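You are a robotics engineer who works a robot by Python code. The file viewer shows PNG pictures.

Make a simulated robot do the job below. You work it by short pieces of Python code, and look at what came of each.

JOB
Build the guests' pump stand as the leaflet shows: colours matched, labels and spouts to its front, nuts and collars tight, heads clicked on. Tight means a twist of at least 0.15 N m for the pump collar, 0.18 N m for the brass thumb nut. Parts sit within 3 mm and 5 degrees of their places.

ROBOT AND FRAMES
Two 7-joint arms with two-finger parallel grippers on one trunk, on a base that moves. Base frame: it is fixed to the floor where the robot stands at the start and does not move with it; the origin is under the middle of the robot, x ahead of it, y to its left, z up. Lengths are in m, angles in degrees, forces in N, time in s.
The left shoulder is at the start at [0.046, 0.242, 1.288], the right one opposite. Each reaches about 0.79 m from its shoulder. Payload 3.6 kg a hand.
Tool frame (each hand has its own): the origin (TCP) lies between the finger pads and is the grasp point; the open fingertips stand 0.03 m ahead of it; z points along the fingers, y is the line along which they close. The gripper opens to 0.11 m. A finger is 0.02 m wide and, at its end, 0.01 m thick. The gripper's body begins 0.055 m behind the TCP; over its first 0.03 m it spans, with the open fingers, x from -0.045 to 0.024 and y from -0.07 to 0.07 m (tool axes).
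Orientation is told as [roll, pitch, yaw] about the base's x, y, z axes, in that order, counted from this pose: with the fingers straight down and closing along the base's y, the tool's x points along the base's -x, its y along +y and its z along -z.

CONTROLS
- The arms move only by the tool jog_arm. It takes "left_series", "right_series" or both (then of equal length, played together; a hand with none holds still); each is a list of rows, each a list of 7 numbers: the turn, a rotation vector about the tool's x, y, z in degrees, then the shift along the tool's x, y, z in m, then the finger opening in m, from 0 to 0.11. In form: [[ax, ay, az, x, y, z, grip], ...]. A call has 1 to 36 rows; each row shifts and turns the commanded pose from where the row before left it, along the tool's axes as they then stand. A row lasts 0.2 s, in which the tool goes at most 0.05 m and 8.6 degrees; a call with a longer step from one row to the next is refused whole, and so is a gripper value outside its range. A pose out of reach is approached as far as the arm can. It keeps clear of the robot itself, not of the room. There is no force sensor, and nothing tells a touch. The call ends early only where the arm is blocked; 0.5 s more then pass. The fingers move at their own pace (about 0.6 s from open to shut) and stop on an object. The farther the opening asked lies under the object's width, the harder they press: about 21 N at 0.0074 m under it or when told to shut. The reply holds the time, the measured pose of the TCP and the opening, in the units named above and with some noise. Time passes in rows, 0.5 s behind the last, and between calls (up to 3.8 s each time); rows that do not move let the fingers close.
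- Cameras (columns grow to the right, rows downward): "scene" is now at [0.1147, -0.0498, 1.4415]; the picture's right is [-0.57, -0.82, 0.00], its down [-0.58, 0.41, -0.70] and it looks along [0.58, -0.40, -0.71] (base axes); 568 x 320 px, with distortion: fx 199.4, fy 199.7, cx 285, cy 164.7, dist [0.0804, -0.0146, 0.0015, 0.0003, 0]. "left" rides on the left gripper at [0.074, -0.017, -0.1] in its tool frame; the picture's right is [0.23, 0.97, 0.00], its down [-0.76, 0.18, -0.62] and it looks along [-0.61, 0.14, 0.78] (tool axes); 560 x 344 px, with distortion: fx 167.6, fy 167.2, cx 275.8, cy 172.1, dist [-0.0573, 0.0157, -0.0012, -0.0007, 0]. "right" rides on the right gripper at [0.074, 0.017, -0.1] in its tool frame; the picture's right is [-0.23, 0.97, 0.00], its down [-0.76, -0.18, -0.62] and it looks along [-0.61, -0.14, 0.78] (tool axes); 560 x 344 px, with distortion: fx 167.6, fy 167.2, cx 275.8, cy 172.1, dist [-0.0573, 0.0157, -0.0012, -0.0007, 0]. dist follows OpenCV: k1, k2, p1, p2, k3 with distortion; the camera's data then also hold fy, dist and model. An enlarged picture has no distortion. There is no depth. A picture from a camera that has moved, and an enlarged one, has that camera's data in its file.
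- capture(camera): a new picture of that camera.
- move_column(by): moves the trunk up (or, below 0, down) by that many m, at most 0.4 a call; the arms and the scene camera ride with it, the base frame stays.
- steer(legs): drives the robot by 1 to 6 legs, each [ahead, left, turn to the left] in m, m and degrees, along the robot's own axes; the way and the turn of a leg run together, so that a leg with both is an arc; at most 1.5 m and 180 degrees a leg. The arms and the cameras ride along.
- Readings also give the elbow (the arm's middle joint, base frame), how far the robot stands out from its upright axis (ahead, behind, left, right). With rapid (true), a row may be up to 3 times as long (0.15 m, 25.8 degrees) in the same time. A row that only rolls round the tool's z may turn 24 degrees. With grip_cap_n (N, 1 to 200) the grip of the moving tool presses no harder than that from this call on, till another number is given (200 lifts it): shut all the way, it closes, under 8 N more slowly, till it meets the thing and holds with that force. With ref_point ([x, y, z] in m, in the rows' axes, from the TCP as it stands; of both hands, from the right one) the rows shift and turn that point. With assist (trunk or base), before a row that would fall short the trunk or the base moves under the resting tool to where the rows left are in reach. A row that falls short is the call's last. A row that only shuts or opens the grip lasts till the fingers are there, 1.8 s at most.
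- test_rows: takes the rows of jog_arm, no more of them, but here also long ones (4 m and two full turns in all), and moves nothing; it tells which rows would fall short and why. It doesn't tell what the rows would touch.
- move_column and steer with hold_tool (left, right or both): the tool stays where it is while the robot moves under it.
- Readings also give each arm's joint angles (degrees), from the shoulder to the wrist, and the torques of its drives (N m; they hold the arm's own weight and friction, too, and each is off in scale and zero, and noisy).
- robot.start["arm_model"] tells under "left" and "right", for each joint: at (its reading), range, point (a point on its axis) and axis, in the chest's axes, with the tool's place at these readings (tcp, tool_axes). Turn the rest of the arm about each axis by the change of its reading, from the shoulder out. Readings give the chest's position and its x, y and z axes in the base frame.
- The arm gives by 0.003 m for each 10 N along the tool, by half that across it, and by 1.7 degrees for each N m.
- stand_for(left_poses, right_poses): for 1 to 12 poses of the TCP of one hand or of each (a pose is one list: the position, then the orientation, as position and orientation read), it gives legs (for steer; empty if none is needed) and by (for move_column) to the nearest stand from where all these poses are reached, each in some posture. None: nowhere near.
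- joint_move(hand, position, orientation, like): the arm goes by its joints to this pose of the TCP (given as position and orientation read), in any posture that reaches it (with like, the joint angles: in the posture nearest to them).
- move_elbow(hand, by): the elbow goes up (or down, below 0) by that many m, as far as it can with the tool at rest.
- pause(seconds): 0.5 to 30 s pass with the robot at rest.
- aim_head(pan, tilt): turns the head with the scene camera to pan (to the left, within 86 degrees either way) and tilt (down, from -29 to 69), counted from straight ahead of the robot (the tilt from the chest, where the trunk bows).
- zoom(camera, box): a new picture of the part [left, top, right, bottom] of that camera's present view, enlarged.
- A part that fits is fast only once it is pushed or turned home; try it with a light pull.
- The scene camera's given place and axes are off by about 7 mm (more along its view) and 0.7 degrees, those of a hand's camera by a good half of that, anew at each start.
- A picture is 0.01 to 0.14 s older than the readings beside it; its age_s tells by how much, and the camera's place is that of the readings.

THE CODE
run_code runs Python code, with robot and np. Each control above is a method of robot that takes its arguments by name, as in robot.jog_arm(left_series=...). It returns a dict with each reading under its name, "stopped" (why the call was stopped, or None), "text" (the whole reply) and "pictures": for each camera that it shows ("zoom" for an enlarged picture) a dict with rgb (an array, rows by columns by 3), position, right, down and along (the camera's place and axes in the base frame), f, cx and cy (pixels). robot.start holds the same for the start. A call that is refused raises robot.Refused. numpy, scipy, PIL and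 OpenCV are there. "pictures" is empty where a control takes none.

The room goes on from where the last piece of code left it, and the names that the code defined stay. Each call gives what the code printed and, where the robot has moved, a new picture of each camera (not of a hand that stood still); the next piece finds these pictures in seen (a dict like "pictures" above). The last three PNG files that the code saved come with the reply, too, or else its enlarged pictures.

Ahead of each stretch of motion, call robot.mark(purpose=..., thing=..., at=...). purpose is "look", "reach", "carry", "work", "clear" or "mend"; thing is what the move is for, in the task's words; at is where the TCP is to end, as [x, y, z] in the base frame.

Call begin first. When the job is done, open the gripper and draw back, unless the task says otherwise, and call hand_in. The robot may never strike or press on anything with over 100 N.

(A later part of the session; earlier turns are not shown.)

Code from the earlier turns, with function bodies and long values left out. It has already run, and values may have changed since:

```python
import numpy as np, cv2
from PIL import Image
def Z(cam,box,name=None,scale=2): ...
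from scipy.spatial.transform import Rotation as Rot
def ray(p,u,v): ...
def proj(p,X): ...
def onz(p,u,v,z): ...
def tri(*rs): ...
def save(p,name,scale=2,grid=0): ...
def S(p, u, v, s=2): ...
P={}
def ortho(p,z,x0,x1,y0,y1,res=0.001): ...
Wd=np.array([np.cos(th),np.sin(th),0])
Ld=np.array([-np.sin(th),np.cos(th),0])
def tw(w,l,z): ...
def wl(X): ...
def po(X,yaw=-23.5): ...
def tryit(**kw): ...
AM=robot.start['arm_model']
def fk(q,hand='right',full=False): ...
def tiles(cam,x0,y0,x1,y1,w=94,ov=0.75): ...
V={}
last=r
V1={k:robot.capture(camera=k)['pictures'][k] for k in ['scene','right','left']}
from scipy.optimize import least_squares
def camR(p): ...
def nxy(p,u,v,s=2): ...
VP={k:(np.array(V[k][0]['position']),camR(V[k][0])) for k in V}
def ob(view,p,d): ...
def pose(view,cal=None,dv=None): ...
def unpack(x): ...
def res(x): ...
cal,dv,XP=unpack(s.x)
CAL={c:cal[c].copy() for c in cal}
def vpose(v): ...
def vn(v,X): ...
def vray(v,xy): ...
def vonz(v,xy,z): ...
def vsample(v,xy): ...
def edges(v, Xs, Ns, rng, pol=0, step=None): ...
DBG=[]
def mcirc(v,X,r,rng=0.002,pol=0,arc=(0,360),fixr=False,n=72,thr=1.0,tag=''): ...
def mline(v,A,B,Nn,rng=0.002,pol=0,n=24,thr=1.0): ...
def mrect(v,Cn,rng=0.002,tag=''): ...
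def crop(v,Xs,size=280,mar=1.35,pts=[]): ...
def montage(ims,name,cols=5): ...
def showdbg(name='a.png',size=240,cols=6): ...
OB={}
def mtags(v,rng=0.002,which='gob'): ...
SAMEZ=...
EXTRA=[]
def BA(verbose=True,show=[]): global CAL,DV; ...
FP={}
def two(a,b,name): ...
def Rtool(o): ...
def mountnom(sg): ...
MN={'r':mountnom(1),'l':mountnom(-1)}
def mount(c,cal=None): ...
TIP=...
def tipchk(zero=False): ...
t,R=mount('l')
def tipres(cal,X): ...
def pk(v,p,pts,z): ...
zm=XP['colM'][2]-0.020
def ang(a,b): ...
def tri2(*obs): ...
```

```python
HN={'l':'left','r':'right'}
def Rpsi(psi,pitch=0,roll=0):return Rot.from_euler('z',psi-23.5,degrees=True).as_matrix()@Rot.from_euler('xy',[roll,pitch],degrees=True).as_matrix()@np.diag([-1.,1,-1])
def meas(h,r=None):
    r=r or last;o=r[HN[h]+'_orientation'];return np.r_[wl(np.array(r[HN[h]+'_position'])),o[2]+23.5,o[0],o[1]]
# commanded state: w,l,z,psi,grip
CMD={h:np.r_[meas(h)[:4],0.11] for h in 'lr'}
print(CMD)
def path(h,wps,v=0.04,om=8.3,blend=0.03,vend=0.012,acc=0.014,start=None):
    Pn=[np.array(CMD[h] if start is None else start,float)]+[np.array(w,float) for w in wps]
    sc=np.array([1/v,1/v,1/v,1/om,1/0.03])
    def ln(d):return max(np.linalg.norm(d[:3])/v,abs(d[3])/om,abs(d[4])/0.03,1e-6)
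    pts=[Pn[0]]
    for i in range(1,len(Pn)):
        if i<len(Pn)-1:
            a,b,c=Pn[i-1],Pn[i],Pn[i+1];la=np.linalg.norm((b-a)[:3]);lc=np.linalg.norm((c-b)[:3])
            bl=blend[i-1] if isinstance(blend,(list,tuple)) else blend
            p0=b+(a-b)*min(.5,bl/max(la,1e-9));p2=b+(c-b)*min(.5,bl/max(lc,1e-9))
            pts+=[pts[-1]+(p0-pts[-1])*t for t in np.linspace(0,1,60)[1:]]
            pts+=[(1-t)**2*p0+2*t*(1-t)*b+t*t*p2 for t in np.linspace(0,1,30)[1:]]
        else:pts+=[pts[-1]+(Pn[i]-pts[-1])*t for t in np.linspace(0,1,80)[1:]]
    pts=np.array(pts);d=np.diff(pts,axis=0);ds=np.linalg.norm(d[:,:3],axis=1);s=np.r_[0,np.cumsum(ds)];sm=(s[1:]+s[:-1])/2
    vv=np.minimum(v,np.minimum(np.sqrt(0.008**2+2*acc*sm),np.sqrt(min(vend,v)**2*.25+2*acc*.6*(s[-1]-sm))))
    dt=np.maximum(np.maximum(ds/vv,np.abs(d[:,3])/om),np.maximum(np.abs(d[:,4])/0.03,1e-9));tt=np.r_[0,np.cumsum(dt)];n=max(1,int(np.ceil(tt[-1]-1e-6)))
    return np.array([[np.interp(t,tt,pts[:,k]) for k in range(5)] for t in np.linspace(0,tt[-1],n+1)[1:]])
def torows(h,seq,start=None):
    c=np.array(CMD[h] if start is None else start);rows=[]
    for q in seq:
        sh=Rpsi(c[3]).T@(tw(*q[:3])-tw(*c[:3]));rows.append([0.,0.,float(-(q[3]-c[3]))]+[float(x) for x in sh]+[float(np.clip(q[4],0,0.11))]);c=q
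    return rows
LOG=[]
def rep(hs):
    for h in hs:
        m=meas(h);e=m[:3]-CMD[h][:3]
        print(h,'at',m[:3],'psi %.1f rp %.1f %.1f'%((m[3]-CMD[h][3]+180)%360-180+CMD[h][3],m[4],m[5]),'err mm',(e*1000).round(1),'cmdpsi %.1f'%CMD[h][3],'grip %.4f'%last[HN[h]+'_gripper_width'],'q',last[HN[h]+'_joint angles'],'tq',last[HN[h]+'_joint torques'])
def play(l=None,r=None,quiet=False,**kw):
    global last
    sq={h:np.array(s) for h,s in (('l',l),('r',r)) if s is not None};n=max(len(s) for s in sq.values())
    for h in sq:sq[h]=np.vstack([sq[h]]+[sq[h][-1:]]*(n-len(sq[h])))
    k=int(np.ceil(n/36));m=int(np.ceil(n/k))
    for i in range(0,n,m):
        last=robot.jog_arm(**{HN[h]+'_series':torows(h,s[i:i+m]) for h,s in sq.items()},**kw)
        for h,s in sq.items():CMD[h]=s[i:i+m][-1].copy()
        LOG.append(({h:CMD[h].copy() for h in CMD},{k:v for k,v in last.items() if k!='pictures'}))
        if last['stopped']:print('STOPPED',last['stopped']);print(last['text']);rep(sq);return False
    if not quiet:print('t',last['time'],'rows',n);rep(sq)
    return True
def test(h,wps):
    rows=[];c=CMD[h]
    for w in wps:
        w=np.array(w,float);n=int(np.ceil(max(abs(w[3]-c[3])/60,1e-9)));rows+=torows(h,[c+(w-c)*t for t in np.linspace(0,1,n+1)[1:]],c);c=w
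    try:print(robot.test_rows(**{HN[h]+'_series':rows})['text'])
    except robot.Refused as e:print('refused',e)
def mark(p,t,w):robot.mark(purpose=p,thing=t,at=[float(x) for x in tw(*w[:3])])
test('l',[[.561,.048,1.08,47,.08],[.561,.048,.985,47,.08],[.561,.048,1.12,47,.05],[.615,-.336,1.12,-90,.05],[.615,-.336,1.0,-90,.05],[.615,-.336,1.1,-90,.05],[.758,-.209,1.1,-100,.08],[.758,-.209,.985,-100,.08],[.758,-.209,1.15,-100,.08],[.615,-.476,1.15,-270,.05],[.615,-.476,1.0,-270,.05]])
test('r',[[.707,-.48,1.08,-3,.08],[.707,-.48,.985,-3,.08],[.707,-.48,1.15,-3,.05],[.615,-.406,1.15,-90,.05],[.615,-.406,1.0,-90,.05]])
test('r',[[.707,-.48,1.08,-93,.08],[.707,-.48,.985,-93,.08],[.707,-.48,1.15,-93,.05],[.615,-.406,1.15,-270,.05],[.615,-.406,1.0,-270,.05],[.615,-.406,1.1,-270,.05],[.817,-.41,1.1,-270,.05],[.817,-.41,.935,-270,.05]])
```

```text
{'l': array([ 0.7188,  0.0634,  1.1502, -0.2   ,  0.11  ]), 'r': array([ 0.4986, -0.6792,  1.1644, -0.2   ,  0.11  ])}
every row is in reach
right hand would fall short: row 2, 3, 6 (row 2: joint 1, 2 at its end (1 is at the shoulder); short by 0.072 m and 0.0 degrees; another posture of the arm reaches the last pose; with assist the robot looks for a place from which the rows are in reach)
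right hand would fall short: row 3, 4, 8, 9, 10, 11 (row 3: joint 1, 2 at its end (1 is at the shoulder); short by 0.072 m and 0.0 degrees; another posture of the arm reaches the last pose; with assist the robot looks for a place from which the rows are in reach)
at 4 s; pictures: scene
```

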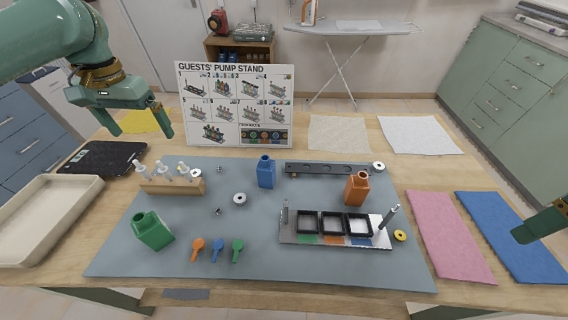

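```python
def chest(r=None):
    r=r or last;return np.array(r['chest position']),np.array(r['chest axes']).T
def fkw(q,h):
    c,Rc=chest();X,Rt,ps,ax=fk(q,HN[h],True);return c+Rc@X,Rc@Rt,ps@Rc.T+c
def ik(h,w,q0,ez=None,wt=0.02):
    lim=np.array(AM[HN[h]]['range']);Xt=tw(*w[:3]);Rt=Rpsi(w[3])
    def f(q):
        X,R,ps=fkw(q,h);r=np.r_[(X-Xt)*1000,Rot.from_matrix(R@Rt.T).as_rotvec()*300,(q-q0)*wt]
        return r if ez is None else np.r_[r,(ps[3][2]-ez)*100]
    s=least_squares(f,np.clip(q0,lim[:,0]+.1,lim[:,1]-.1),bounds=(lim[:,0],lim[:,1]));return s.x,np.linalg.norm(s.fun[:6])
q0=np.array(last['right_joint angles']);print(wl(fkw(q0,'r')[0]),wl(fkw(np.array(last['left_joint angles']),'l')[0]))
tg=[0.62,-0.60,1.16,0]
rng=np.random.default_rng(0);lim=np.array(AM['right']['range'])
for ez in [1.22,1.29,1.36,1.43]:
    sols=[]
    for i in range(30):
        q,e=ik('r',tg,rng.uniform(lim[:,0],lim[:,1]),ez,wt=0.0)
        if e<0.5 and abs(fkw(q,'r')[2][3][2]-ez)<.005 and not any(np.abs(q-s).max()<3 for s in sols):sols.append(q)
    for q in sols:
        tr=np.array([wl(fkw(q0+(q-q0)*t,'r')[0]) for t in np.linspace(0,1,21)])
        print(ez,q.round(0),'elbow',wl(fkw(q,'r')[2][3]).round(2),'tcp range',tr.min(0).round(2),tr.max(0).round(2))
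```

```text
[ 0.4991 -0.6781  1.1653] [0.7183 0.0647 1.1504]
1.22 [  65.   58.  -42.  118. -164.  160.  162.] elbow [ 0.44 -0.79  1.22] tcp range [ 0.5  -0.7   1.14] [ 0.62 -0.6   1.17]
1.22 [  65.   58.  -42.  118.  158. -160.  123.] elbow [ 0.44 -0.79  1.22] tcp range [ 0.5  -0.7   1.15] [ 0.74 -0.56  1.34]
1.29 [  92.   66.  -75.  118.  140. -127.   97.] elbow [ 0.42 -0.8   1.29] tcp range [ 0.5  -0.68  1.15] [ 0.74 -0.57  1.32]
1.29 [  94.   66.  -78.  118. -129.  125. -172.] elbow [ 0.42 -0.81  1.29] tcp range [ 0.5  -0.69  1.13] [ 0.62 -0.6   1.17]
1.36 [ -55.  116.   65.  118.  136. -105.   83.] elbow [ 0.41 -0.8   1.36] tcp range [ 0.5  -0.68  1.16] [ 0.75 -0.5   1.31]
1.36 [ 125.   64. -115.  118.  136. -105.   83.] elbow [ 0.41 -0.8   1.36] tcp range [ 0.5  -0.68  1.15] [ 0.74 -0.58  1.3 ]
1.36 [ 125.   64. -115.  118. -110.  105. -163.] elbow [ 0.41 -0.8   1.36] tcp range [ 0.5  -0.69  1.12] [ 0.62 -0.59  1.17]
1.36 [ -55.  116.   65.  118. -110.  105. -163.] elbow [ 0.41 -0.8   1.36] tcp range [ 0.5  -0.68  1.16] [ 0.62 -0.6   1.17]
1.43 [ 147.   55. -145.  118.  -93.   85. -160.] elbow [ 0.41 -0.78  1.43] tcp range [ 0.5  -0.68  1.11] [ 0.62 -0.55  1.17]
1.43 [-33. 125.  35. 118. 137. -85.  70.] elbow [ 0.41 -0.78  1.43] tcp range [ 0.5  -0.68  1.16] [ 0.74 -0.52  1.29]
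1.43 [ 147.   55. -145.  118.  137.  -85.   70.] elbow [ 0.41 -0.78  1.43] tcp range [ 0.5  -0.68  1.15] [ 0.74 -0.55  1.28]
1.43 [ -33.  125.   35.  118.  -93.   85. -160.] elbow [ 0.41 -0.78  1.43] tcp range [ 0.5  -0.68  1.16] [ 0.62 -0.6   1.17]
at 4 s; pictures: none, as the robot has not moved
```

```python
tg=[0.625,-0.595,1.15,-15]
q,e=ik('r',tg,np.array([105,65,-90,118,-122,118,-155.]),1.32,wt=0.0);print(q,e)
tr=np.array([wl(fkw(q0+(q-q0)*t,'r')[0]) for t in np.linspace(0,1,21)]);print(tr.min(0),tr.max(0))
mark('reach','orange bottle',tg)
last=robot.joint_move(hand='right',position=[float(x) for x in tw(*tg[:3])],orientation=[0,0,tg[3]-23.5],like=[float(x) for x in q])
CMD['r']=np.r_[tg,0.11];print(last['stopped'],last['time']);rep('r')
g=wl(XP['neckG']);tg=[g[0],g[1],1.065,46.5,0.08]
mark('reach','green bottle',tg)
play(l=path('l',[[0.60,0.05,1.13,35,0.085],tg],blend=0.05))
print(last['pictures'].keys())
```

```text
[ 106.4217   65.1746  -94.9245  117.1856 -120.1997  114.1312 -150.9311] 2.355196061974113e-12
[ 0.4991 -0.6887  1.1213] [ 0.625  -0.595   1.1653]
None 7.3
r at [ 0.6257 -0.5965  1.1491] psi -15.1 rp 0.1 0.0 err mm [ 0.7 -1.5 -0.9] cmdpsi -15.0 grip 0.1099 q [105.9, 65.2, -94.2, 117.1, -120.4, 114.4, -151.1] tq [11.86, -0.94, 7.43, -0.81, -0.01, -0.07, 0.04]
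t 9.5 rows 9
l at [0.56   0.0483 1.0632] psi 46.3 rp 0.0 -0.1 err mm [-1.2 -0.1 -1.8] cmdpsi 46.5 grip 0.0801 q [80.7, 79.9, -82.8, 130.8, 117.4, -105.3, 130.6] tq [11.0, 1.62, 5.44, 1.03, 0.17, 0.09, 0.08]
dict_keys([])
at 10 s; pictures: scene, right, left
```

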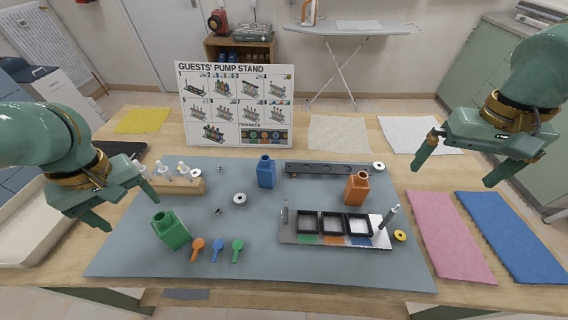

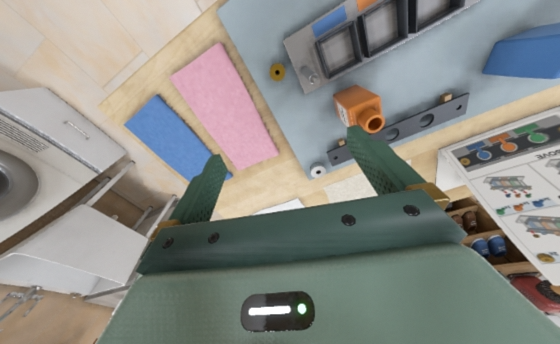

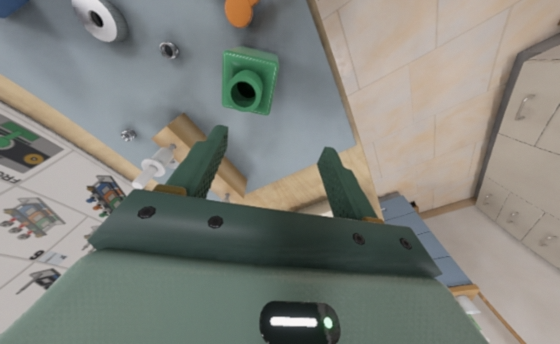

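```python
VI={'s':2,'r':2,'l':2};VR={}
CN={'s':'scene','r':'right','l':'left'}
def newview(c,Xs=[],w=94):
    p=robot.capture(camera=CN[c])['pictures'][CN[c]]
    v=c+str(VI[c]);VI[c]+=1;V[v]=[];VP[v]=(np.array(p['position']),camR(p));FULL[v]=p
    VR[v]=({k:x for k,x in last.items() if k!='pictures'},{h:CMD[h].copy() for h in CMD})
    addz(v,Xs,w);return v
FULL={}
def addz(v,Xs,w=94):
    p=FULL[v];H,W=p['rgb'].shape[:2];h=int(round(w*H/W));t,R=vpose(v)
    pp=dict(p,position=t,right=R[:,0],down=R[:,1],along=R[:,2])
    for X in Xs:
        xy=vn(v,X)[0]
        if (X-t)@R[:,2]<0.02 or abs(xy[0])>1.9 or abs(xy[1])>1.3:continue
        if any(40<xy[0]*q['f']+q['cx']<q['rgb'].shape[1]-40 and 30<xy[1]*q['f']+q['cy']<q['rgb'].shape[0]-30 and q['f']>0.8*p['f']*W/w*0.75 for q in V[v]):continue
        u,vv=proj(pp,X)[0]
        if not(0<u<W and 0<vv<H):continue
        x0=int(np.clip(u-w/2,0,W-w));y0=int(np.clip(vv-h/2,0,H-h));V[v].append(Z(CN[v[0]],[x0,y0,x0+w,y0+h]))
def ring(X,r,n=8):return [np.array(X,float)]+[np.array(X)+r*np.array([np.cos(a),np.sin(a),0]) for a in np.arange(n)*2*np.pi/n]
RAD={'neck':(0.01003,1),'col':(0.0189,0),'nut':(0.00423,1),'bar':(0.00485,1)}
def mobs(v,ks,rng=0.002,add=True):
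    for k in ks:
        if k in 'gob':
            addz(v,[XP[k+c] for c in ['FL','FR','BL','BR']]+[(XP[k+'FL']+XP[k+'BR'])/2]);mtags(v,rng,k);continue
        r0,pol=[RAD[p] for p in RAD if k.startswith(p)][0]
        addz(v,ring(XP[k],r0+.002));m=mcirc(v,XP[k],r0,rng,pol,tag=k) if V[v] else None
        if m:
            print(v,k,'r %.2f inl %.2f'%(m['r']*1000,m['inl']),(wl(m['X']-XP[k])*1000).round(2))
            if add and m['inl']>0.75 and abs(m['r']-r0)<0.0004:OB[v,k]=(m['xy'],0.0004)
        else:print(v,k,'none')
def camchk(v):
    r,c=VR[v];h=v[0];Rt=Rtool(r[HN[h]+'_orientation']);t,R=VP[v];tn,Rn=MN[h]
    Rc=R@Rn.T;Xc=t-Rc@tn;Rcmd=Rpsi(c[h][3])
    print(v,'cam-TCP minus reading mm',(wl(Xc-np.array(r[HN[h]+'_position']))*1000).round(2),'deg',wl(Rot.from_matrix(Rc@Rt.T).as_rotvec(degrees=True)).round(2),' minus cmd',((wl(Xc)-c[h][:3])*1000).round(2),wl(Rot.from_matrix(Rc@Rcmd.T).as_rotvec(degrees=True)).round(2))
vl=newview('l');mobs(vl,['neckG','colM'],0.003);camchk(vl)
vr=newview('r');mobs(vr,['neckO','nutR','colR','barL','g','o','b'],0.003);camchk(vr)
showdbg();Z('right',[310,70,410,140],'b.png');Z('left',[195,40,305,125],'c.png')
```

```text
l2 neckG none
l2 colM r 19.03 inl 0.75 [-0.2   1.15  0.  ]
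l2 cam-TCP minus reading mm [-0.19  1.12  2.37] deg [ 0.07  0.05 -0.08]  minus cmd [-1.44  0.98  0.57] [ 0.14 -0.02 -0.28]
r2 neckO r 10.07 inl 1.00 [-1.56 -0.43  0.  ]
r2 nutR r 4.27 inl 1.00 [-1.02 -0.5   0.  ]
r2 colR r 18.91 inl 0.97 [-1.67 -0.31  0.  ]
r2 barL r 5.03 inl 1.00 [-1.22 -0.31  0.  ]
r2 b [np.float64(1.0), np.float64(1.0), np.float64(1.0), np.float64(1.0)] [ 0.7  -0.97 -0.  ]
r2 cam-TCP minus reading mm [-0.73  1.31  1.14] deg [ 0.05 -0.03  0.06]  minus cmd [-0.09 -0.18  0.04] [ 0.25 -0.08  0.16]
at 10 s; pictures: a.png, b.png, c.png
```

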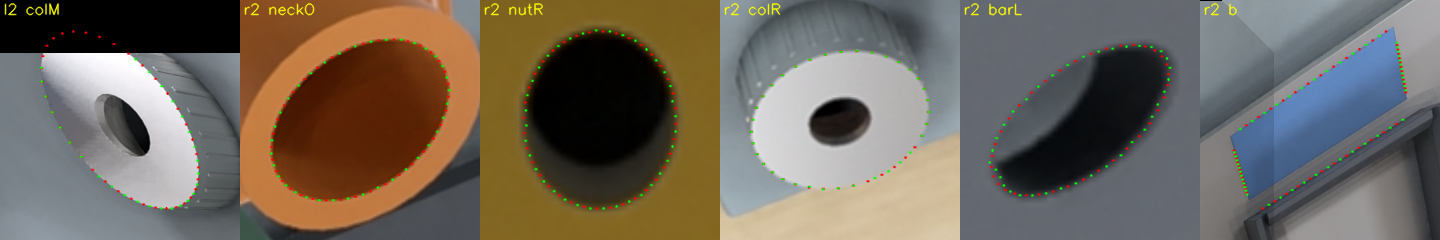

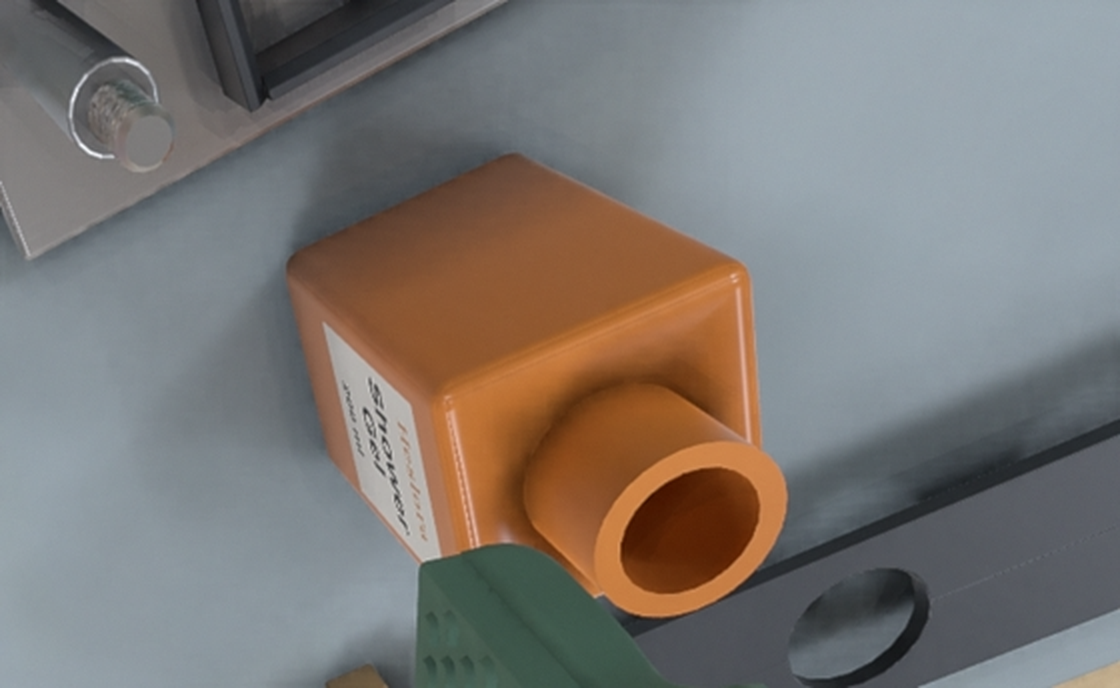

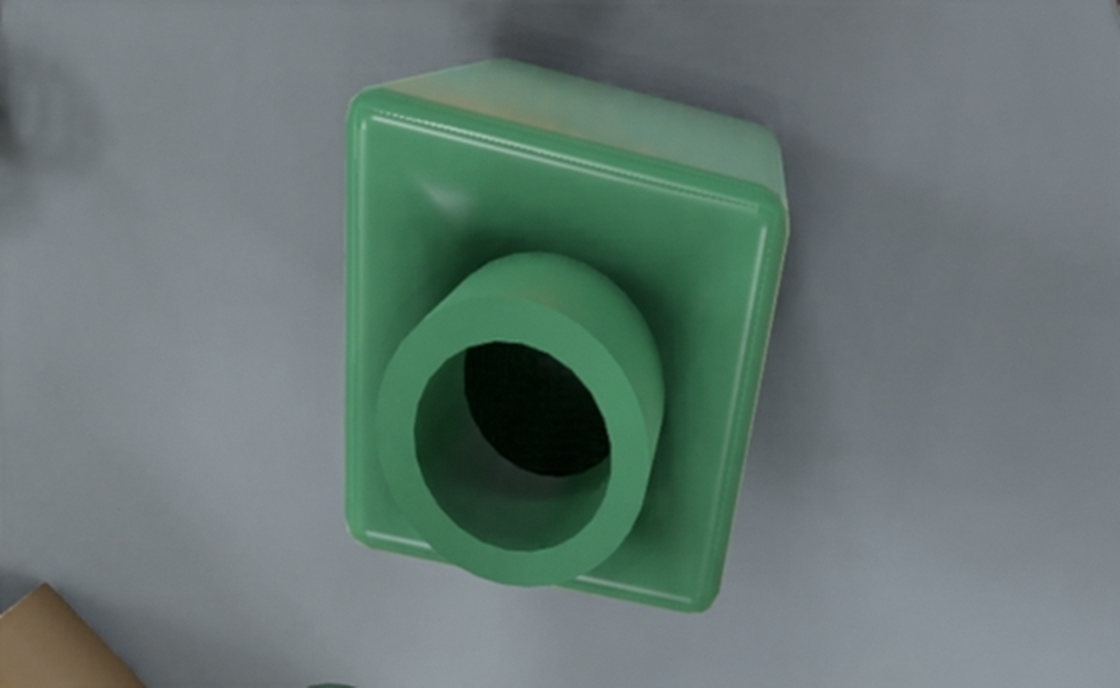

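```python
pl=Z('left',[195,40,305,125])
X=vonz(vl,nxy(pl,512,445),XP['neckG'][2])[0];print(wl(X))
vs=newview('s');V[vs]=tiles('scene',120,148,420,270)
for k in [k for k in OB if k[1]=='neckG']:OB[k[0],'neckG0']=OB.pop(k)
XP['neckG0']=XP['neckG'].copy();SAMEZ[0].append('neckG0');XP['neckG']=X
addz(vl,ring(X,.04));m=mcirc(vl,X,0.014,0.002,tag='outer');print(wl(m['X']),m['r'],m['inl']);XP['neckG']=m['X']
OB[vl,'neckG']=(m['xy'],0.0004)
mobs(vs,['neckG','neckB','neckO','colM','colR','nutR','barL','barR','g','o','b'],0.003);showdbg()
a=V1['scene']['rgb'][130:300,100:450];b=FULL[vs]['rgb'][130:300,100:450]
Image.fromarray(np.vstack([a,b])).resize((1050,1020),Image.LANCZOS).save('b.png')
print(VP['s1'][0],VP[vs][0],np.degrees(Rot.from_matrix(VP[vs][1]@VP['s1'][1].T).as_rotvec()))
print(last['text'])
```

```text
[0.5632 0.0042 1.019 ]
[0.5635 0.0047 1.019 ] 0.014021391260912662 0.8611111111111112
s2 neckG r 10.06 inl 1.00 [ 0.27 -0.17  0.  ]
s2 neckB r 10.06 inl 1.00 [-0.17 -0.15  0.  ]
s2 neckO r 10.06 inl 1.00 [-0.21 -0.04  0.  ]
s2 colM r 18.95 inl 1.00 [-0.15 -0.14  0.  ]
s2 colR r 19.04 inl 1.00 [-0.18 -0.06  0.  ]
s2 nutR r 4.27 inl 1.00 [-0.05 -0.19  0.  ]
s2 barL r 4.87 inl 0.96 [-0.19 -0.11  0.  ]
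s2 barR r 5.09 inl 1.00 [-0.19 -0.09  0.  ]
s2 g [np.float64(1.0), np.float64(1.0), np.float64(1.0), np.float64(1.0)] [-0.2  -0.03 -0.  ]
s2 o [np.float64(1.0), np.float64(1.0), np.float64(1.0), np.float64(1.0)] [-0.26 -0.1  -0.  ]
s2 b [np.float64(0.83), np.float64(1.0), np.float64(0.96), np.float64(0.83)] [-0.14 -0.06 -0.  ]
[ 0.2113 -0.4033  1.4374] [ 0.2113 -0.4033  1.4375] [0.0058 0.0029 0.009 ]
time: 9.5
left_position: [0.5328, -0.179, 1.0632]
left_orientation: [0.0, -0.1, 22.8]
left_gripper_width: 0.0801
left_joint angles: [80.7, 79.9, -82.8, 130.8, 117.4, -105.3, 130.6]
left_joint torques: [11.0, 1.62, 5.44, 1.03, 0.17, 0.09, 0.08]
left_elbow: [0.4289, 0.0912, 1.273]
right_position: [0.3359, -0.7965, 1.1489]
right_orientation: [0.2, 0.0, -38.4]
right_gripper_width: 0.1099
right_joint angles: [105.8, 65.3, -94.1, 117.2, -120.3, 114.3, -151.2]
right_joint torques: [12.19, -1.32, 7.07, -1.04, 0.04, -0.01, 0.02]
right_elbow: [0.0684, -0.9036, 1.3197]
left joints allow a turn about the tool's z of: [300.0, -40.0]
trunk travel left (down, up): [-0.403, 0.36]
robot x, y, heading: [0.091, -0.3526, -23.9]
stands out: [0.454, 0.307, 0.61, 0.58]
chest position: [0.1167, -0.3662, 1.29]
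chest axes: [[0.9129, -0.4018, -0.0714], [0.4028, 0.9153, 0.0], [0.0653, -0.0288, 0.9974]]
head pan, tilt: [3.0, 48.0]
at 10 s; pictures: a.png, b.png
```

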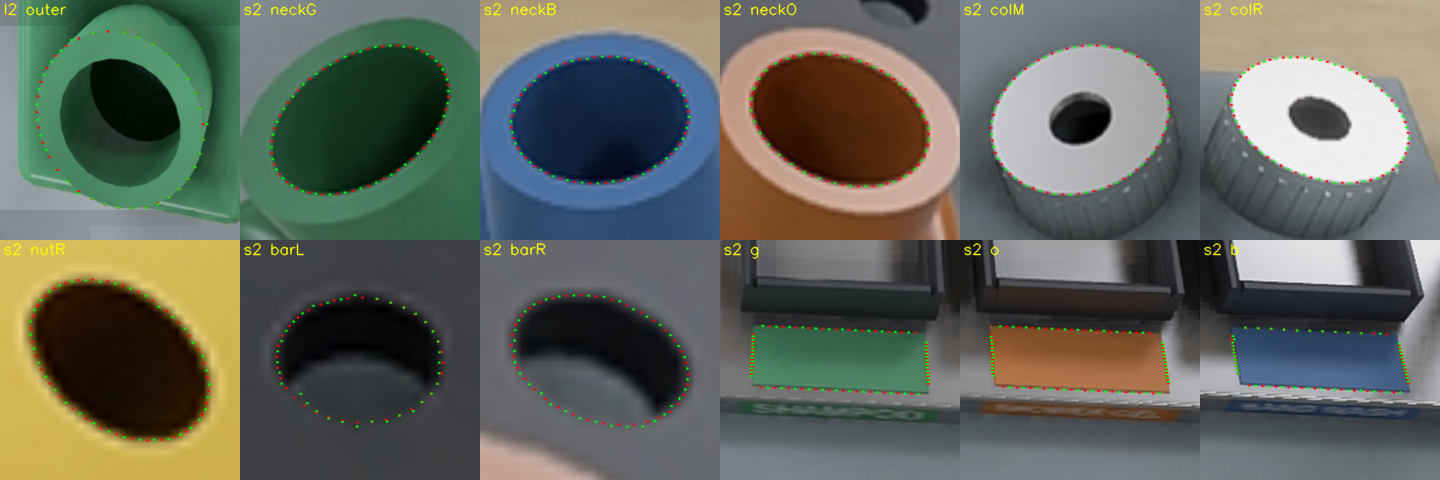

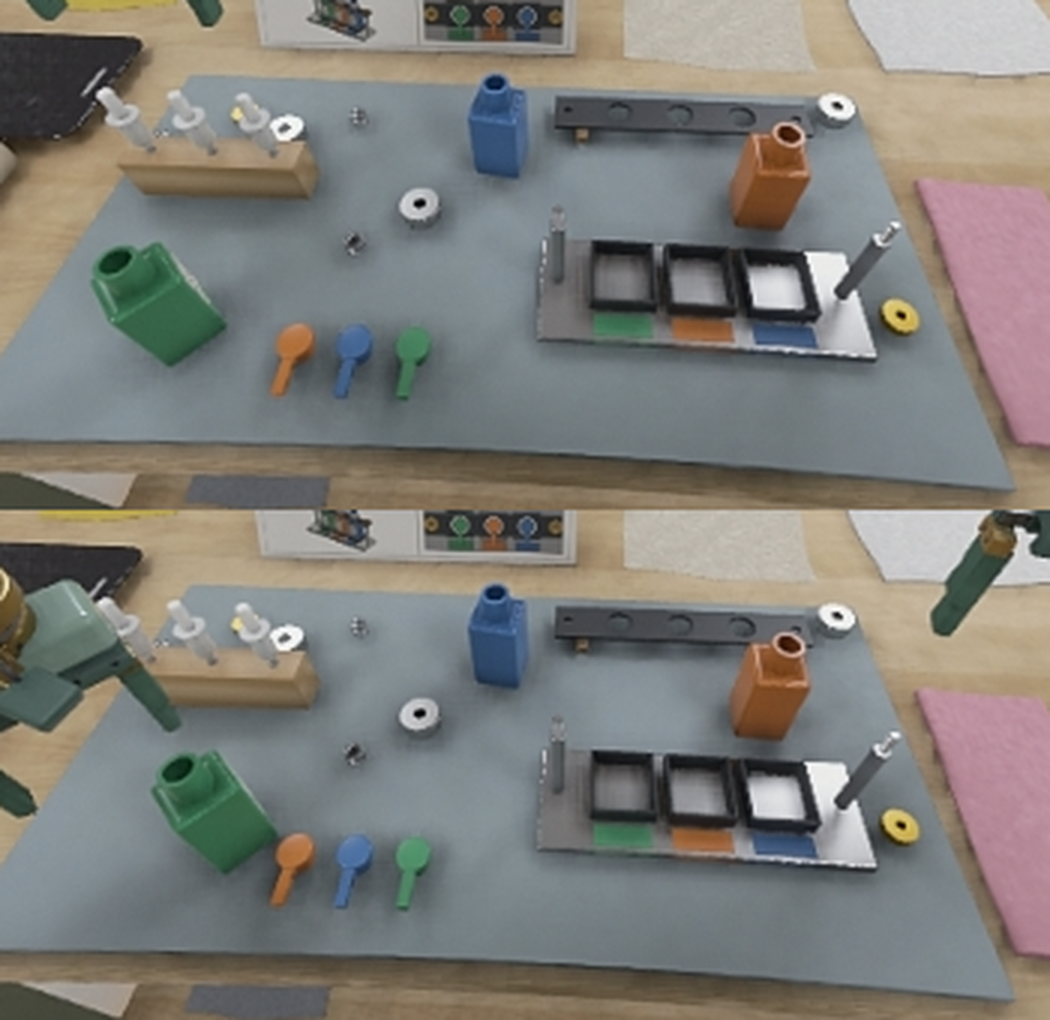

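```python
for k in [k for k in OB if k[0]==vr and k[1][0]=='b' and len(k[1])==3]:del OB[k]
VS=[.0012,.0007]
BA(2,show=['neckG','neckO','neckB','postL','postR','oFL','nutR','colM'])
def uv(a):a=np.radians(a);return np.cos(a)*Wd+np.sin(a)*Ld
def bottle_edges(v,X,yaw,z,sides,rng=0.004):
    c=np.r_[X[:2],z]
    for s in sides:
        n=uv(yaw+s);d=uv(yaw+s+90);A=c+n*.025-d*.019;B=c+n*.025+d*.019;addz(v,[A,B,(A+B)/2])
        L=mline(v,A,B,n,rng)
        if L:
            a,b=(L['A']-c)@n,(L['B']-c)@n;print(v,s,'half %.2f yaw %.2f inl %.2f'%((a+b)*500,yaw-np.degrees((b-a)/.038),L['inl']));DBG.append((v,L['Xs'],L['Q'],str(s)))
bottle_edges(vl,XP['neckG'],46.5,0.988,[90,-90])
bottle_edges(vl,XP['neckG'],46.5,0.898,[180])
bottle_edges(vs,XP['neckG'],46.5,0.898,[180])
bottle_edges(vr,XP['neckO'],-3,0.898,[180,-90]);bottle_edges(vr,XP['neckO'],-3,0.988,[90]);bottle_edges(vs,XP['neckO'],-3,0.898,[180,90]);bottle_edges(vs,XP['neckB'],-10,0.898,[180,-90])
showdbg();Z('scene',[140,200,215,255],'b.png')
```

```text
rms 0.39 outliers []
s [ 0.19  0.28 -0.02] [-0.72  0.7  -1.75] +- [0.1  0.07 0.06] [0.85 1.3  1.25]
r [ 0.41 -0.09  0.04] [-5.39  0.21  0.78] +- [0.1  0.07 0.07] [0.23 0.95 1.15]
l [-0.38 -0.3   0.34] [0.42 0.53 5.69] +- [0.17 0.16 0.11] [0.47 0.98 1.16]
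l1 [-0.006 -0.013 -0.031] [-0.18 -0.13 -0.03]
l2 [-0.003 -0.002 -0.001] [ 0.09 -0.12  0.03]
r0 [ 0.076  0.042 -0.002] [-0.09  0.16 -0.14]
r1 [-0.027  0.012  0.033] [-0.53 -0.16  0.  ]
r2 [-0.037  0.002 -0.012] [0.76 0.17 0.14]
s0 [-0.002  0.002  0.001] [-0.2  -0.09 -0.05]
s1 [-0.001  0.003 -0.001] [0.1  0.11 0.05]
s2 [-0.002 -0.006 -0.004] [ 0.06  0.05 -0.  ]
neckG [0.5637 0.0047 1.0188] [0.62 0.5  1.55]
neckO [ 0.7066 -0.48    1.0188] [0.54 0.48 1.54]
neckB [ 0.7575 -0.2091  1.0187] [0.62 0.45 1.55]
postL [ 0.6142 -0.2766  1.0247] [0.72 0.55 1.57]
postR [ 0.615  -0.5377  1.0247] [0.79 1.08 1.59]
oFL [ 0.5615 -0.3803  0.9084] [0.54 0.42 1.55]
nutR [ 0.5945 -0.5807  0.912 ] [0.59 0.54 1.56]
colM [ 0.6834 -0.1336  0.916 ] [0.69 0.42 1.59]
l2 90 half 24.87 yaw 46.36 inl 1.00
l2 -90 half 24.69 yaw 47.08 inl 1.00
l2 180 half 25.60 yaw 46.97 inl 1.00
s2 180 half 26.99 yaw 47.37 inl 0.54
r2 180 half 24.60 yaw -2.89 inl 1.00
r2 -90 half 24.68 yaw -2.91 inl 1.00
r2 90 half 22.46 yaw -2.84 inl 0.54
s2 180 half 24.53 yaw -2.87 inl 1.00
s2 90 half 24.40 yaw -2.91 inl 1.00
s2 180 half 24.50 yaw -9.79 inl 1.00
s2 -90 half 23.92 yaw -12.34 inl 0.54
at 10 s; pictures: a.png, b.png
```

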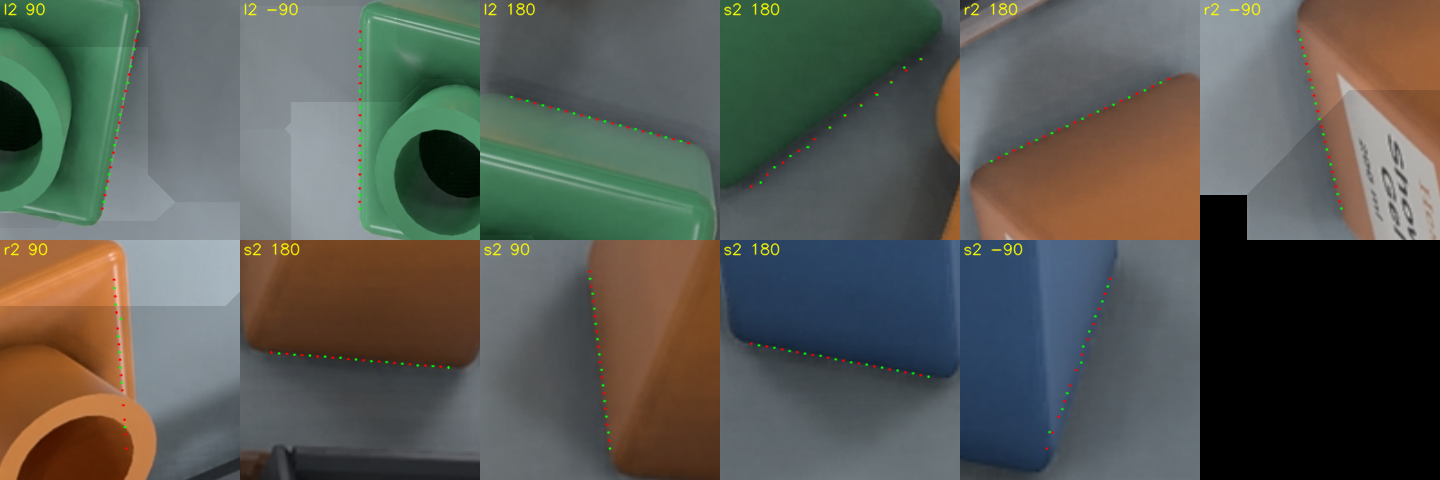

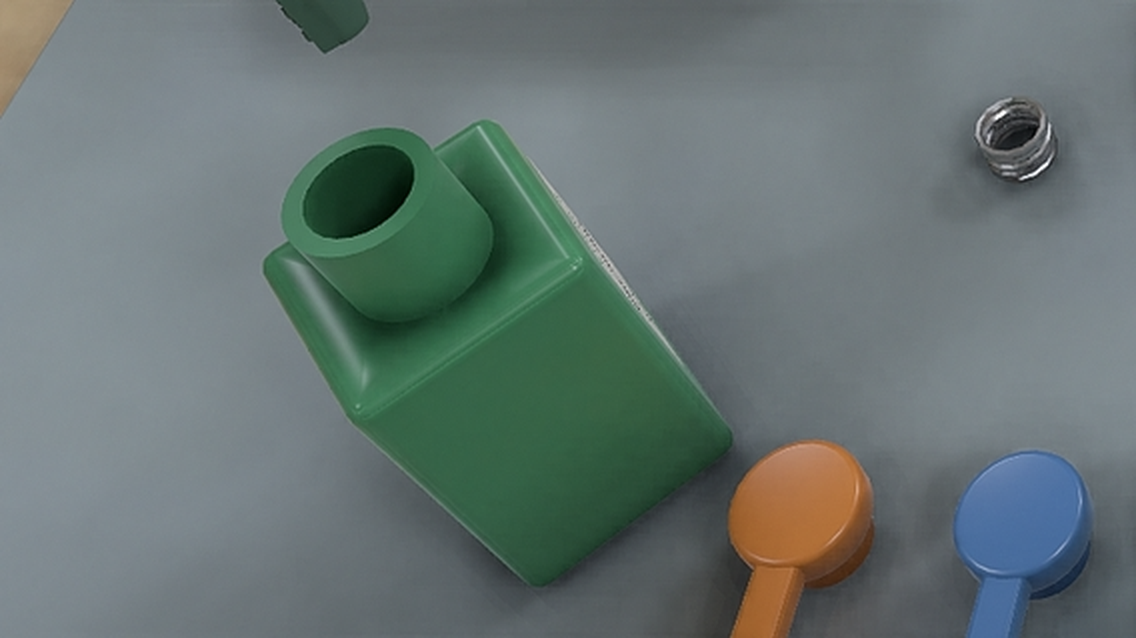

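```python
def tcpv(v):
    t,R=vpose(v);tm,Rm=mount(v[0]);Rt=R@Rm.T;return t-Rt@tm,Rt
def intool(v,X):
    p,R=tcpv(v);return (np.array(X)-p)@R
OFF={'l':np.zeros(4),'r':np.zeros(4)}
def setoff(v,pr=True):
    h=v[0];p,R=tcpv(v);c=VR[v][1][h];e=wl(Rot.from_matrix(R@Rpsi(c[3]).T).as_rotvec(degrees=True));OFF[h]=np.r_[wl(p)-c[:3],e[2]]
    if pr:print(v,'true-cmd mm',(OFF[h][:3]*1000).round(2),'deg',e.round(2))
def W(h,w,l,z,psi,g):return list(np.array([w,l,z,psi])-OFF[h])+[g]
setoff(vl);setoff(vr)
g=wl(XP['neckG']);tg=W('l',g[0],g[1],0.985,46.8,0.08)
mark('reach','green bottle',tg)
play(l=path('l',[W('l',g[0],g[1],1.06,46.8,0.08),tg],v=0.03,blend=0.015))
vl=newview('l');mobs(vl,['neckG'],0.002);camchk(vl);setoff(vl)
m=mcirc(vl,XP['neckG'],0.01003,0.002,1);print(intool(vl,m['X']) if m else None);showdbg()
```

```text
l2 true-cmd mm [-1.3   0.91  0.6 ] deg [ 0.14 -0.02 -0.28]
r2 true-cmd mm [0.56 0.2  0.21] deg [ 0.21 -0.09  0.15]
t 11.2 rows 6
l at [0.5634 0.0049 0.9827] psi 46.8 rp 0.1 -0.1 err mm [-1.6  1.2 -1.7] cmdpsi 47.1 grip 0.0801 q [69.8, 70.0, -87.0, 128.1, 99.8, -95.6, 135.5] tq [11.05, 2.71, 5.64, 2.51, 0.03, 0.26, 0.13]
l3 neckG r 11.12 inl 0.24 [-1.43 -2.29  0.  ]
l3 cam-TCP minus reading mm [-0.53  0.88  1.36] deg [-0.1  -0.02 -0.15]  minus cmd [-2.17  2.06 -0.34] [ 0.05 -0.01 -0.43]
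l3 true-cmd mm [-2.17  2.06 -0.34] deg [ 0.05 -0.01 -0.43]
[ 0.0029 -0.0019 -0.0347]
at 11 s; pictures: scene, left, a.png
```

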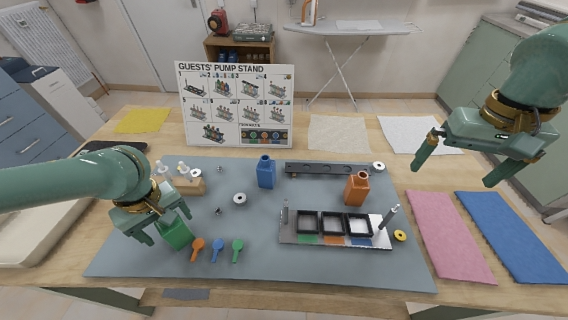

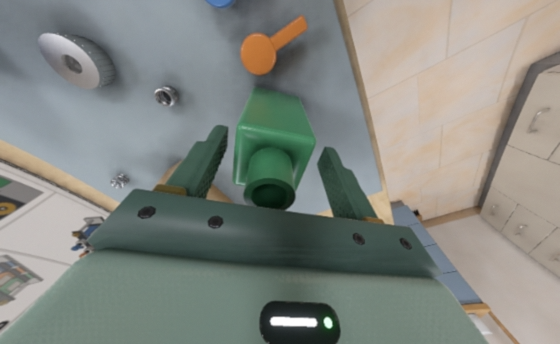

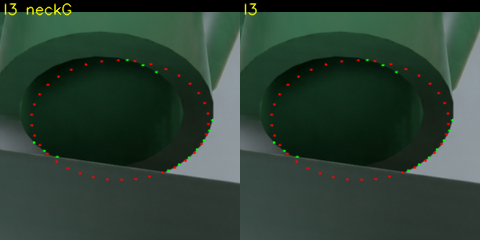

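```python
p,Rt=tcpv(vl)
X=p+Rt@np.array([0.003,-0.0045,0]);X[2]=XP['neckG'][2]
addz(vl,ring(X,.016))
m=mcirc(vl,X,0.01003,0.0015,1,thr=0.3);print(intool(vl,m['X']),m['r'],m['inl'],wl(m['X']),wl(XP['neckG']))
mobs(vl,['colM'],0.004,add=False)
bottle_edges(vl,XP['neckG'],46.8,0.898,[180]);bottle_edges(vl,XP['neckG'],46.8,0.988,[90,-90],0.006)
vs=newview('s');mobs(vs,['colM','o'],add=False)
showdbg();Z('left',[200,80,350,220],'b.png');Z('scene',[125,190,215,260],'c.png')
```

```text
[ 0.0039 -0.0046 -0.0347] 0.010056349213802863 0.7777777777777778 [ 0.5635 -0.0002  1.0188] [0.5637 0.0047 1.0188]
l3 colM r 19.07 inl 1.00 [-0.07  1.18  0.  ]
l3 180 half 28.89 yaw 46.92 inl 0.96
l3 90 half 21.30 yaw 46.37 inl 0.92
l3 -90 half 28.03 yaw 47.24 inl 0.92
s3 colM r 18.97 inl 1.00 [ 0.02 -0.11  0.  ]
s3 o [np.float64(1.0), np.float64(1.0), np.float64(1.0), np.float64(1.0)] [-0.25 -0.14 -0.  ]
at 11 s; pictures: a.png, b.png, c.png
```

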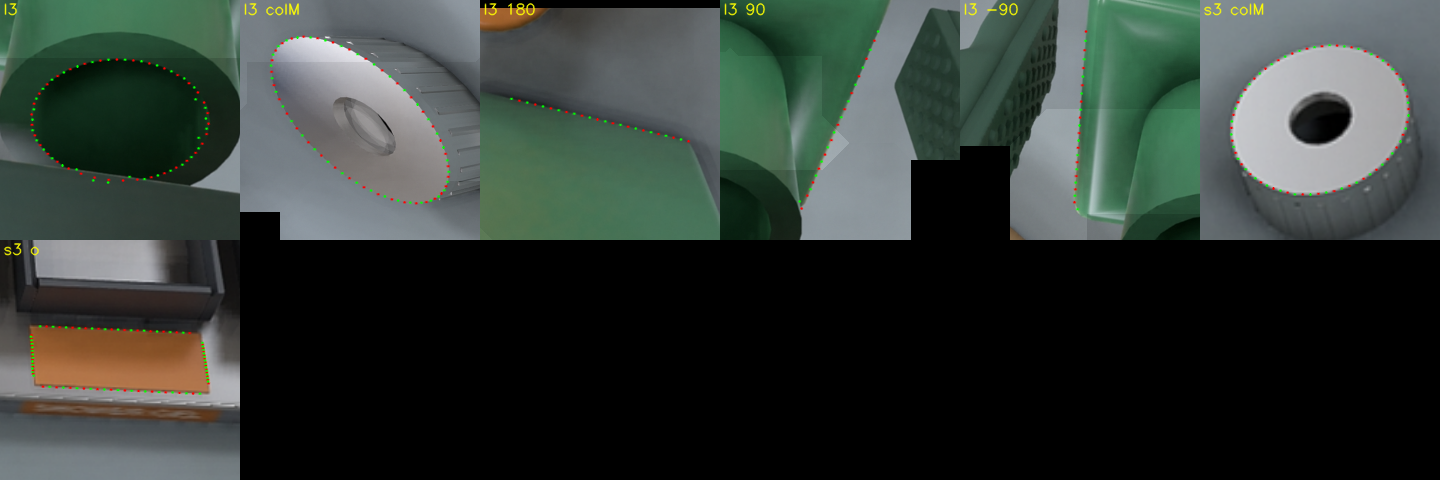

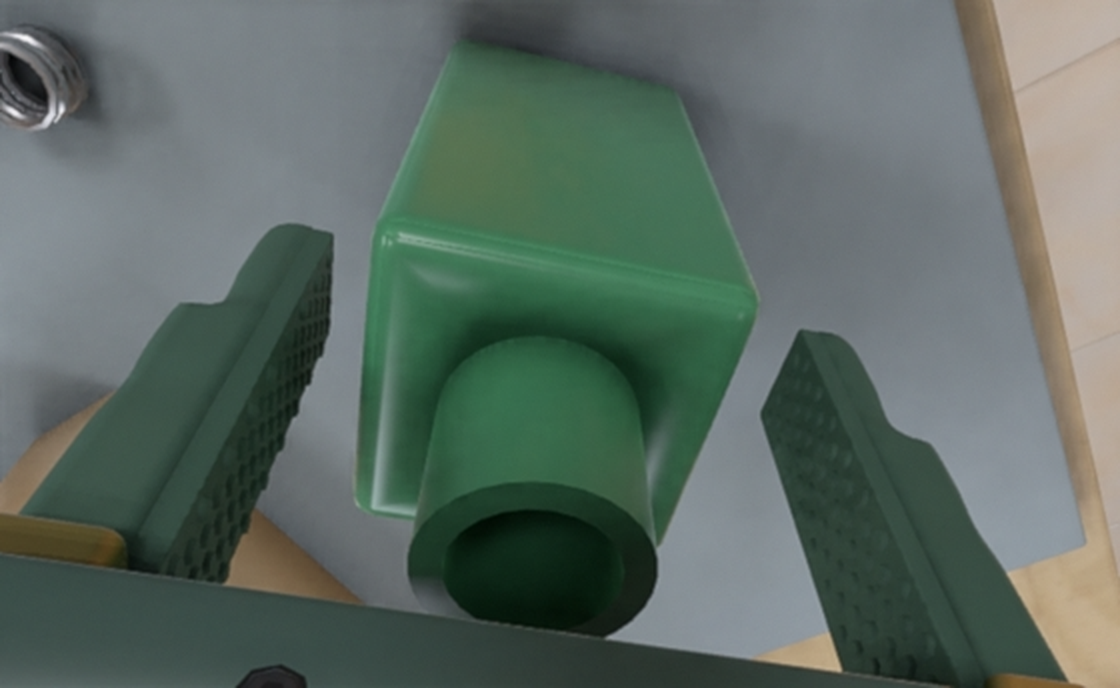

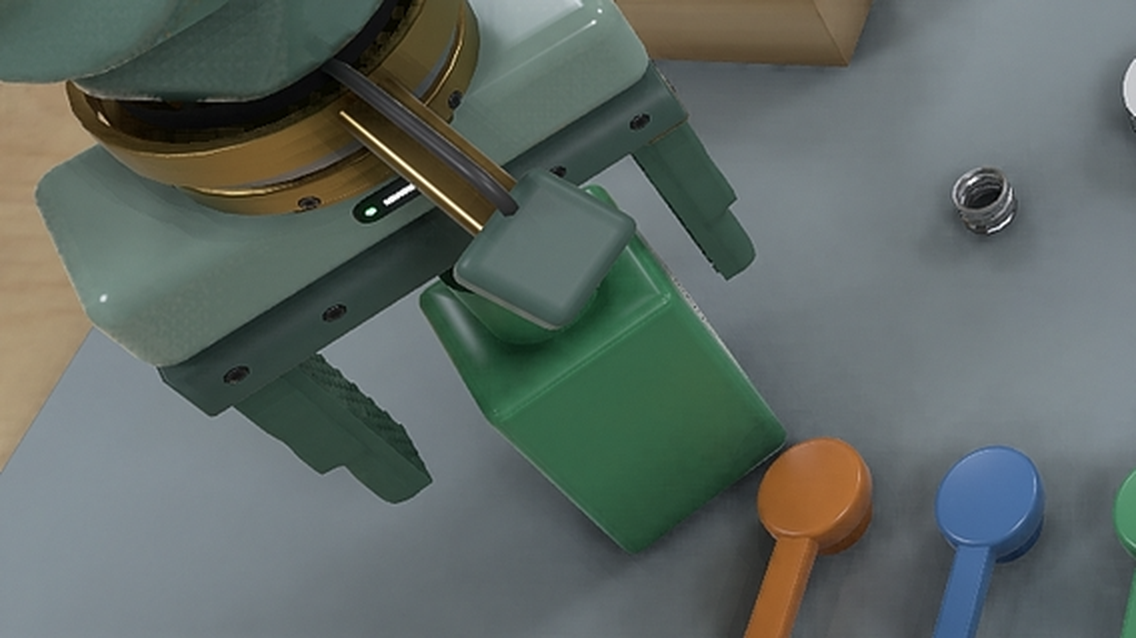

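```python
OB[vl,'colM']=(mcirc(vl,XP['colM'],0.0189,0.003)['xy'],0.0004);DBG.clear()
g=wl(m['X']);print(g)
a=np.array(W('l',g[0],g[1],0.985,46.9,0.066));b=a.copy();b[4]=0
mark('reach','green bottle',a)
play(l=[(CMD['l']+a)/2,a,np.r_[a[:4],0.058],b])
vl=newview('l');p,Rt=tcpv(vl);X=p.copy();X[2]=XP['neckG'][2];addz(vl,ring(X,.016))
m=mcirc(vl,X,0.01003,0.002,1,thr=0.3,arc=(46.9+60,46.9+300),fixr=True);print(intool(vl,m['X']),m['inl']);setoff(vl)
gw=last['left_gripper_width'];HG=intool(vl,m['X'])
if 0.044<gw<0.053 and np.abs(HG[:2]).max()<0.003:
    SC=np.array([0.6146,-0.4066]);PK={'g':SC+[0,.07],'o':SC,'b':SC-[0,.07]}
    tg=[PK['g'][0],PK['g'][1],1.03,-90,0]
    mark('carry','green bottle',tg)
    play(l=path('l',[[a[0],a[1],1.03,46.9,0],[0.575,-0.10,1.145,5,0],[tg[0],tg[1],1.145,-80,0],tg],blend=[0.03,0.06,0.02]))
    vl=newview('l');setoff(vl);camchk(vl)
showdbg()
```

```text
[ 0.5635 -0.0002  1.0188]
t 13.0 rows 4
l at [ 0.5659 -0.0011  0.9839] psi 47.3 rp 0.0 -0.1 err mm [ 0.3  1.1 -1.4] cmdpsi 47.3 grip 0.0499 q [70.1, 68.7, -87.0, 128.0, 100.1, -96.2, 137.4] tq [11.24, 2.35, 4.71, 2.31, 0.24, 0.21, 0.13]
[ 0.0006  0.0006 -0.0336] 0.9861111111111112
l4 true-cmd mm [ 0.27  0.91 -0.15] deg [ 0.12 -0.07 -0.08]
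t 18.0 rows 22
l at [ 0.6144 -0.3367  1.0277] psi -89.8 rp -0.1 0.0 err mm [-0.2 -0.1 -2.3] cmdpsi -90.0 grip 0.0499 q [66.3, 2.6, -71.9, 94.1, 113.2, -135.8, 44.2] tq [17.16, -3.3, 5.4, 3.86, 0.09, 0.15, 0.18]
l5 true-cmd mm [-0.62  0.09 -0.81] deg [0.04 0.17 0.23]
l5 cam-TCP minus reading mm [-0.45  0.22  1.49] deg [0.04 0.07 0.03]  minus cmd [-0.62  0.09 -0.81] [0.04 0.17 0.23]
at 18 s; pictures: scene, left, a.png
```

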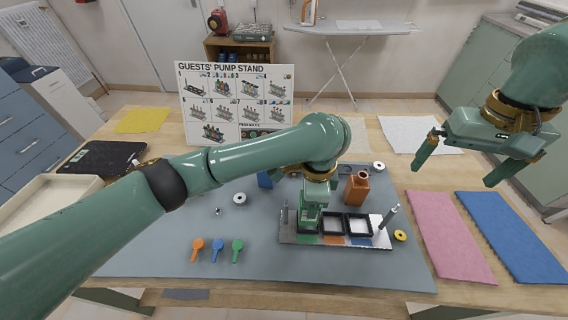

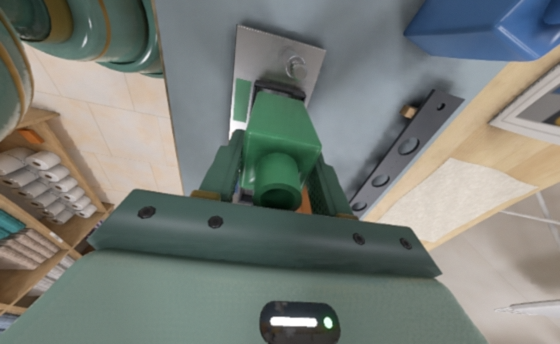

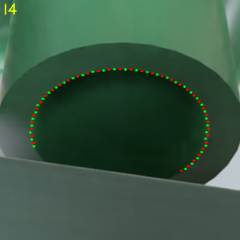

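```python
mobs(vl,['barL','g'],0.003)
p,Rt=tcpv(vl);X=p+Rt@HG;addz(vl,ring(X,.016))
m=mcirc(vl,X,0.01003,0.002,1,thr=0.3,arc=(-90+60,-90+300));print(intool(vl,m['X']),m['r'],m['inl'],wl(m['X']))
zb=m['X'][2]-0.1228+0.002
bottle_edges(vl,m['X'],-90,zb,[180])
vs=newview('s');mobs(vs,['g','o','b'],add=False)
bottle_edges(vs,m['X'],0,zb,[180])
showdbg();pl=Z('left',[215,15,345,125],'b.png');ps=Z('scene',[275,185,355,245],'c.png')
```

```text
l5 barL r 4.82 inl 0.85 [-2.05 -0.13  0.  ]
l5 g [np.float64(1.0), np.float64(1.0), np.float64(0.96), np.float64(0.96)] [ 0.2   0.05 -0.  ]
[ 0.0006  0.0006 -0.0336] 0.010030728848710289 0.9861111111111112 [ 0.6147 -0.336   1.0628]
l5 180 half 25.41 yaw -89.84 inl 1.00
s4 g [np.float64(1.0), np.float64(1.0), np.float64(1.0), np.float64(1.0)] [-0.16  0.   -0.  ]
s4 o [np.float64(1.0), np.float64(1.0), np.float64(1.0), np.float64(1.0)] [-0.19  0.01 -0.  ]
s4 b [np.float64(0.88), np.float64(1.0), np.float64(1.0), np.float64(0.88)] [-0.18  0.11  0.  ]
s4 180 half 24.21 yaw -0.05 inl 1.00
at 18 s; pictures: a.png, b.png, c.png
```

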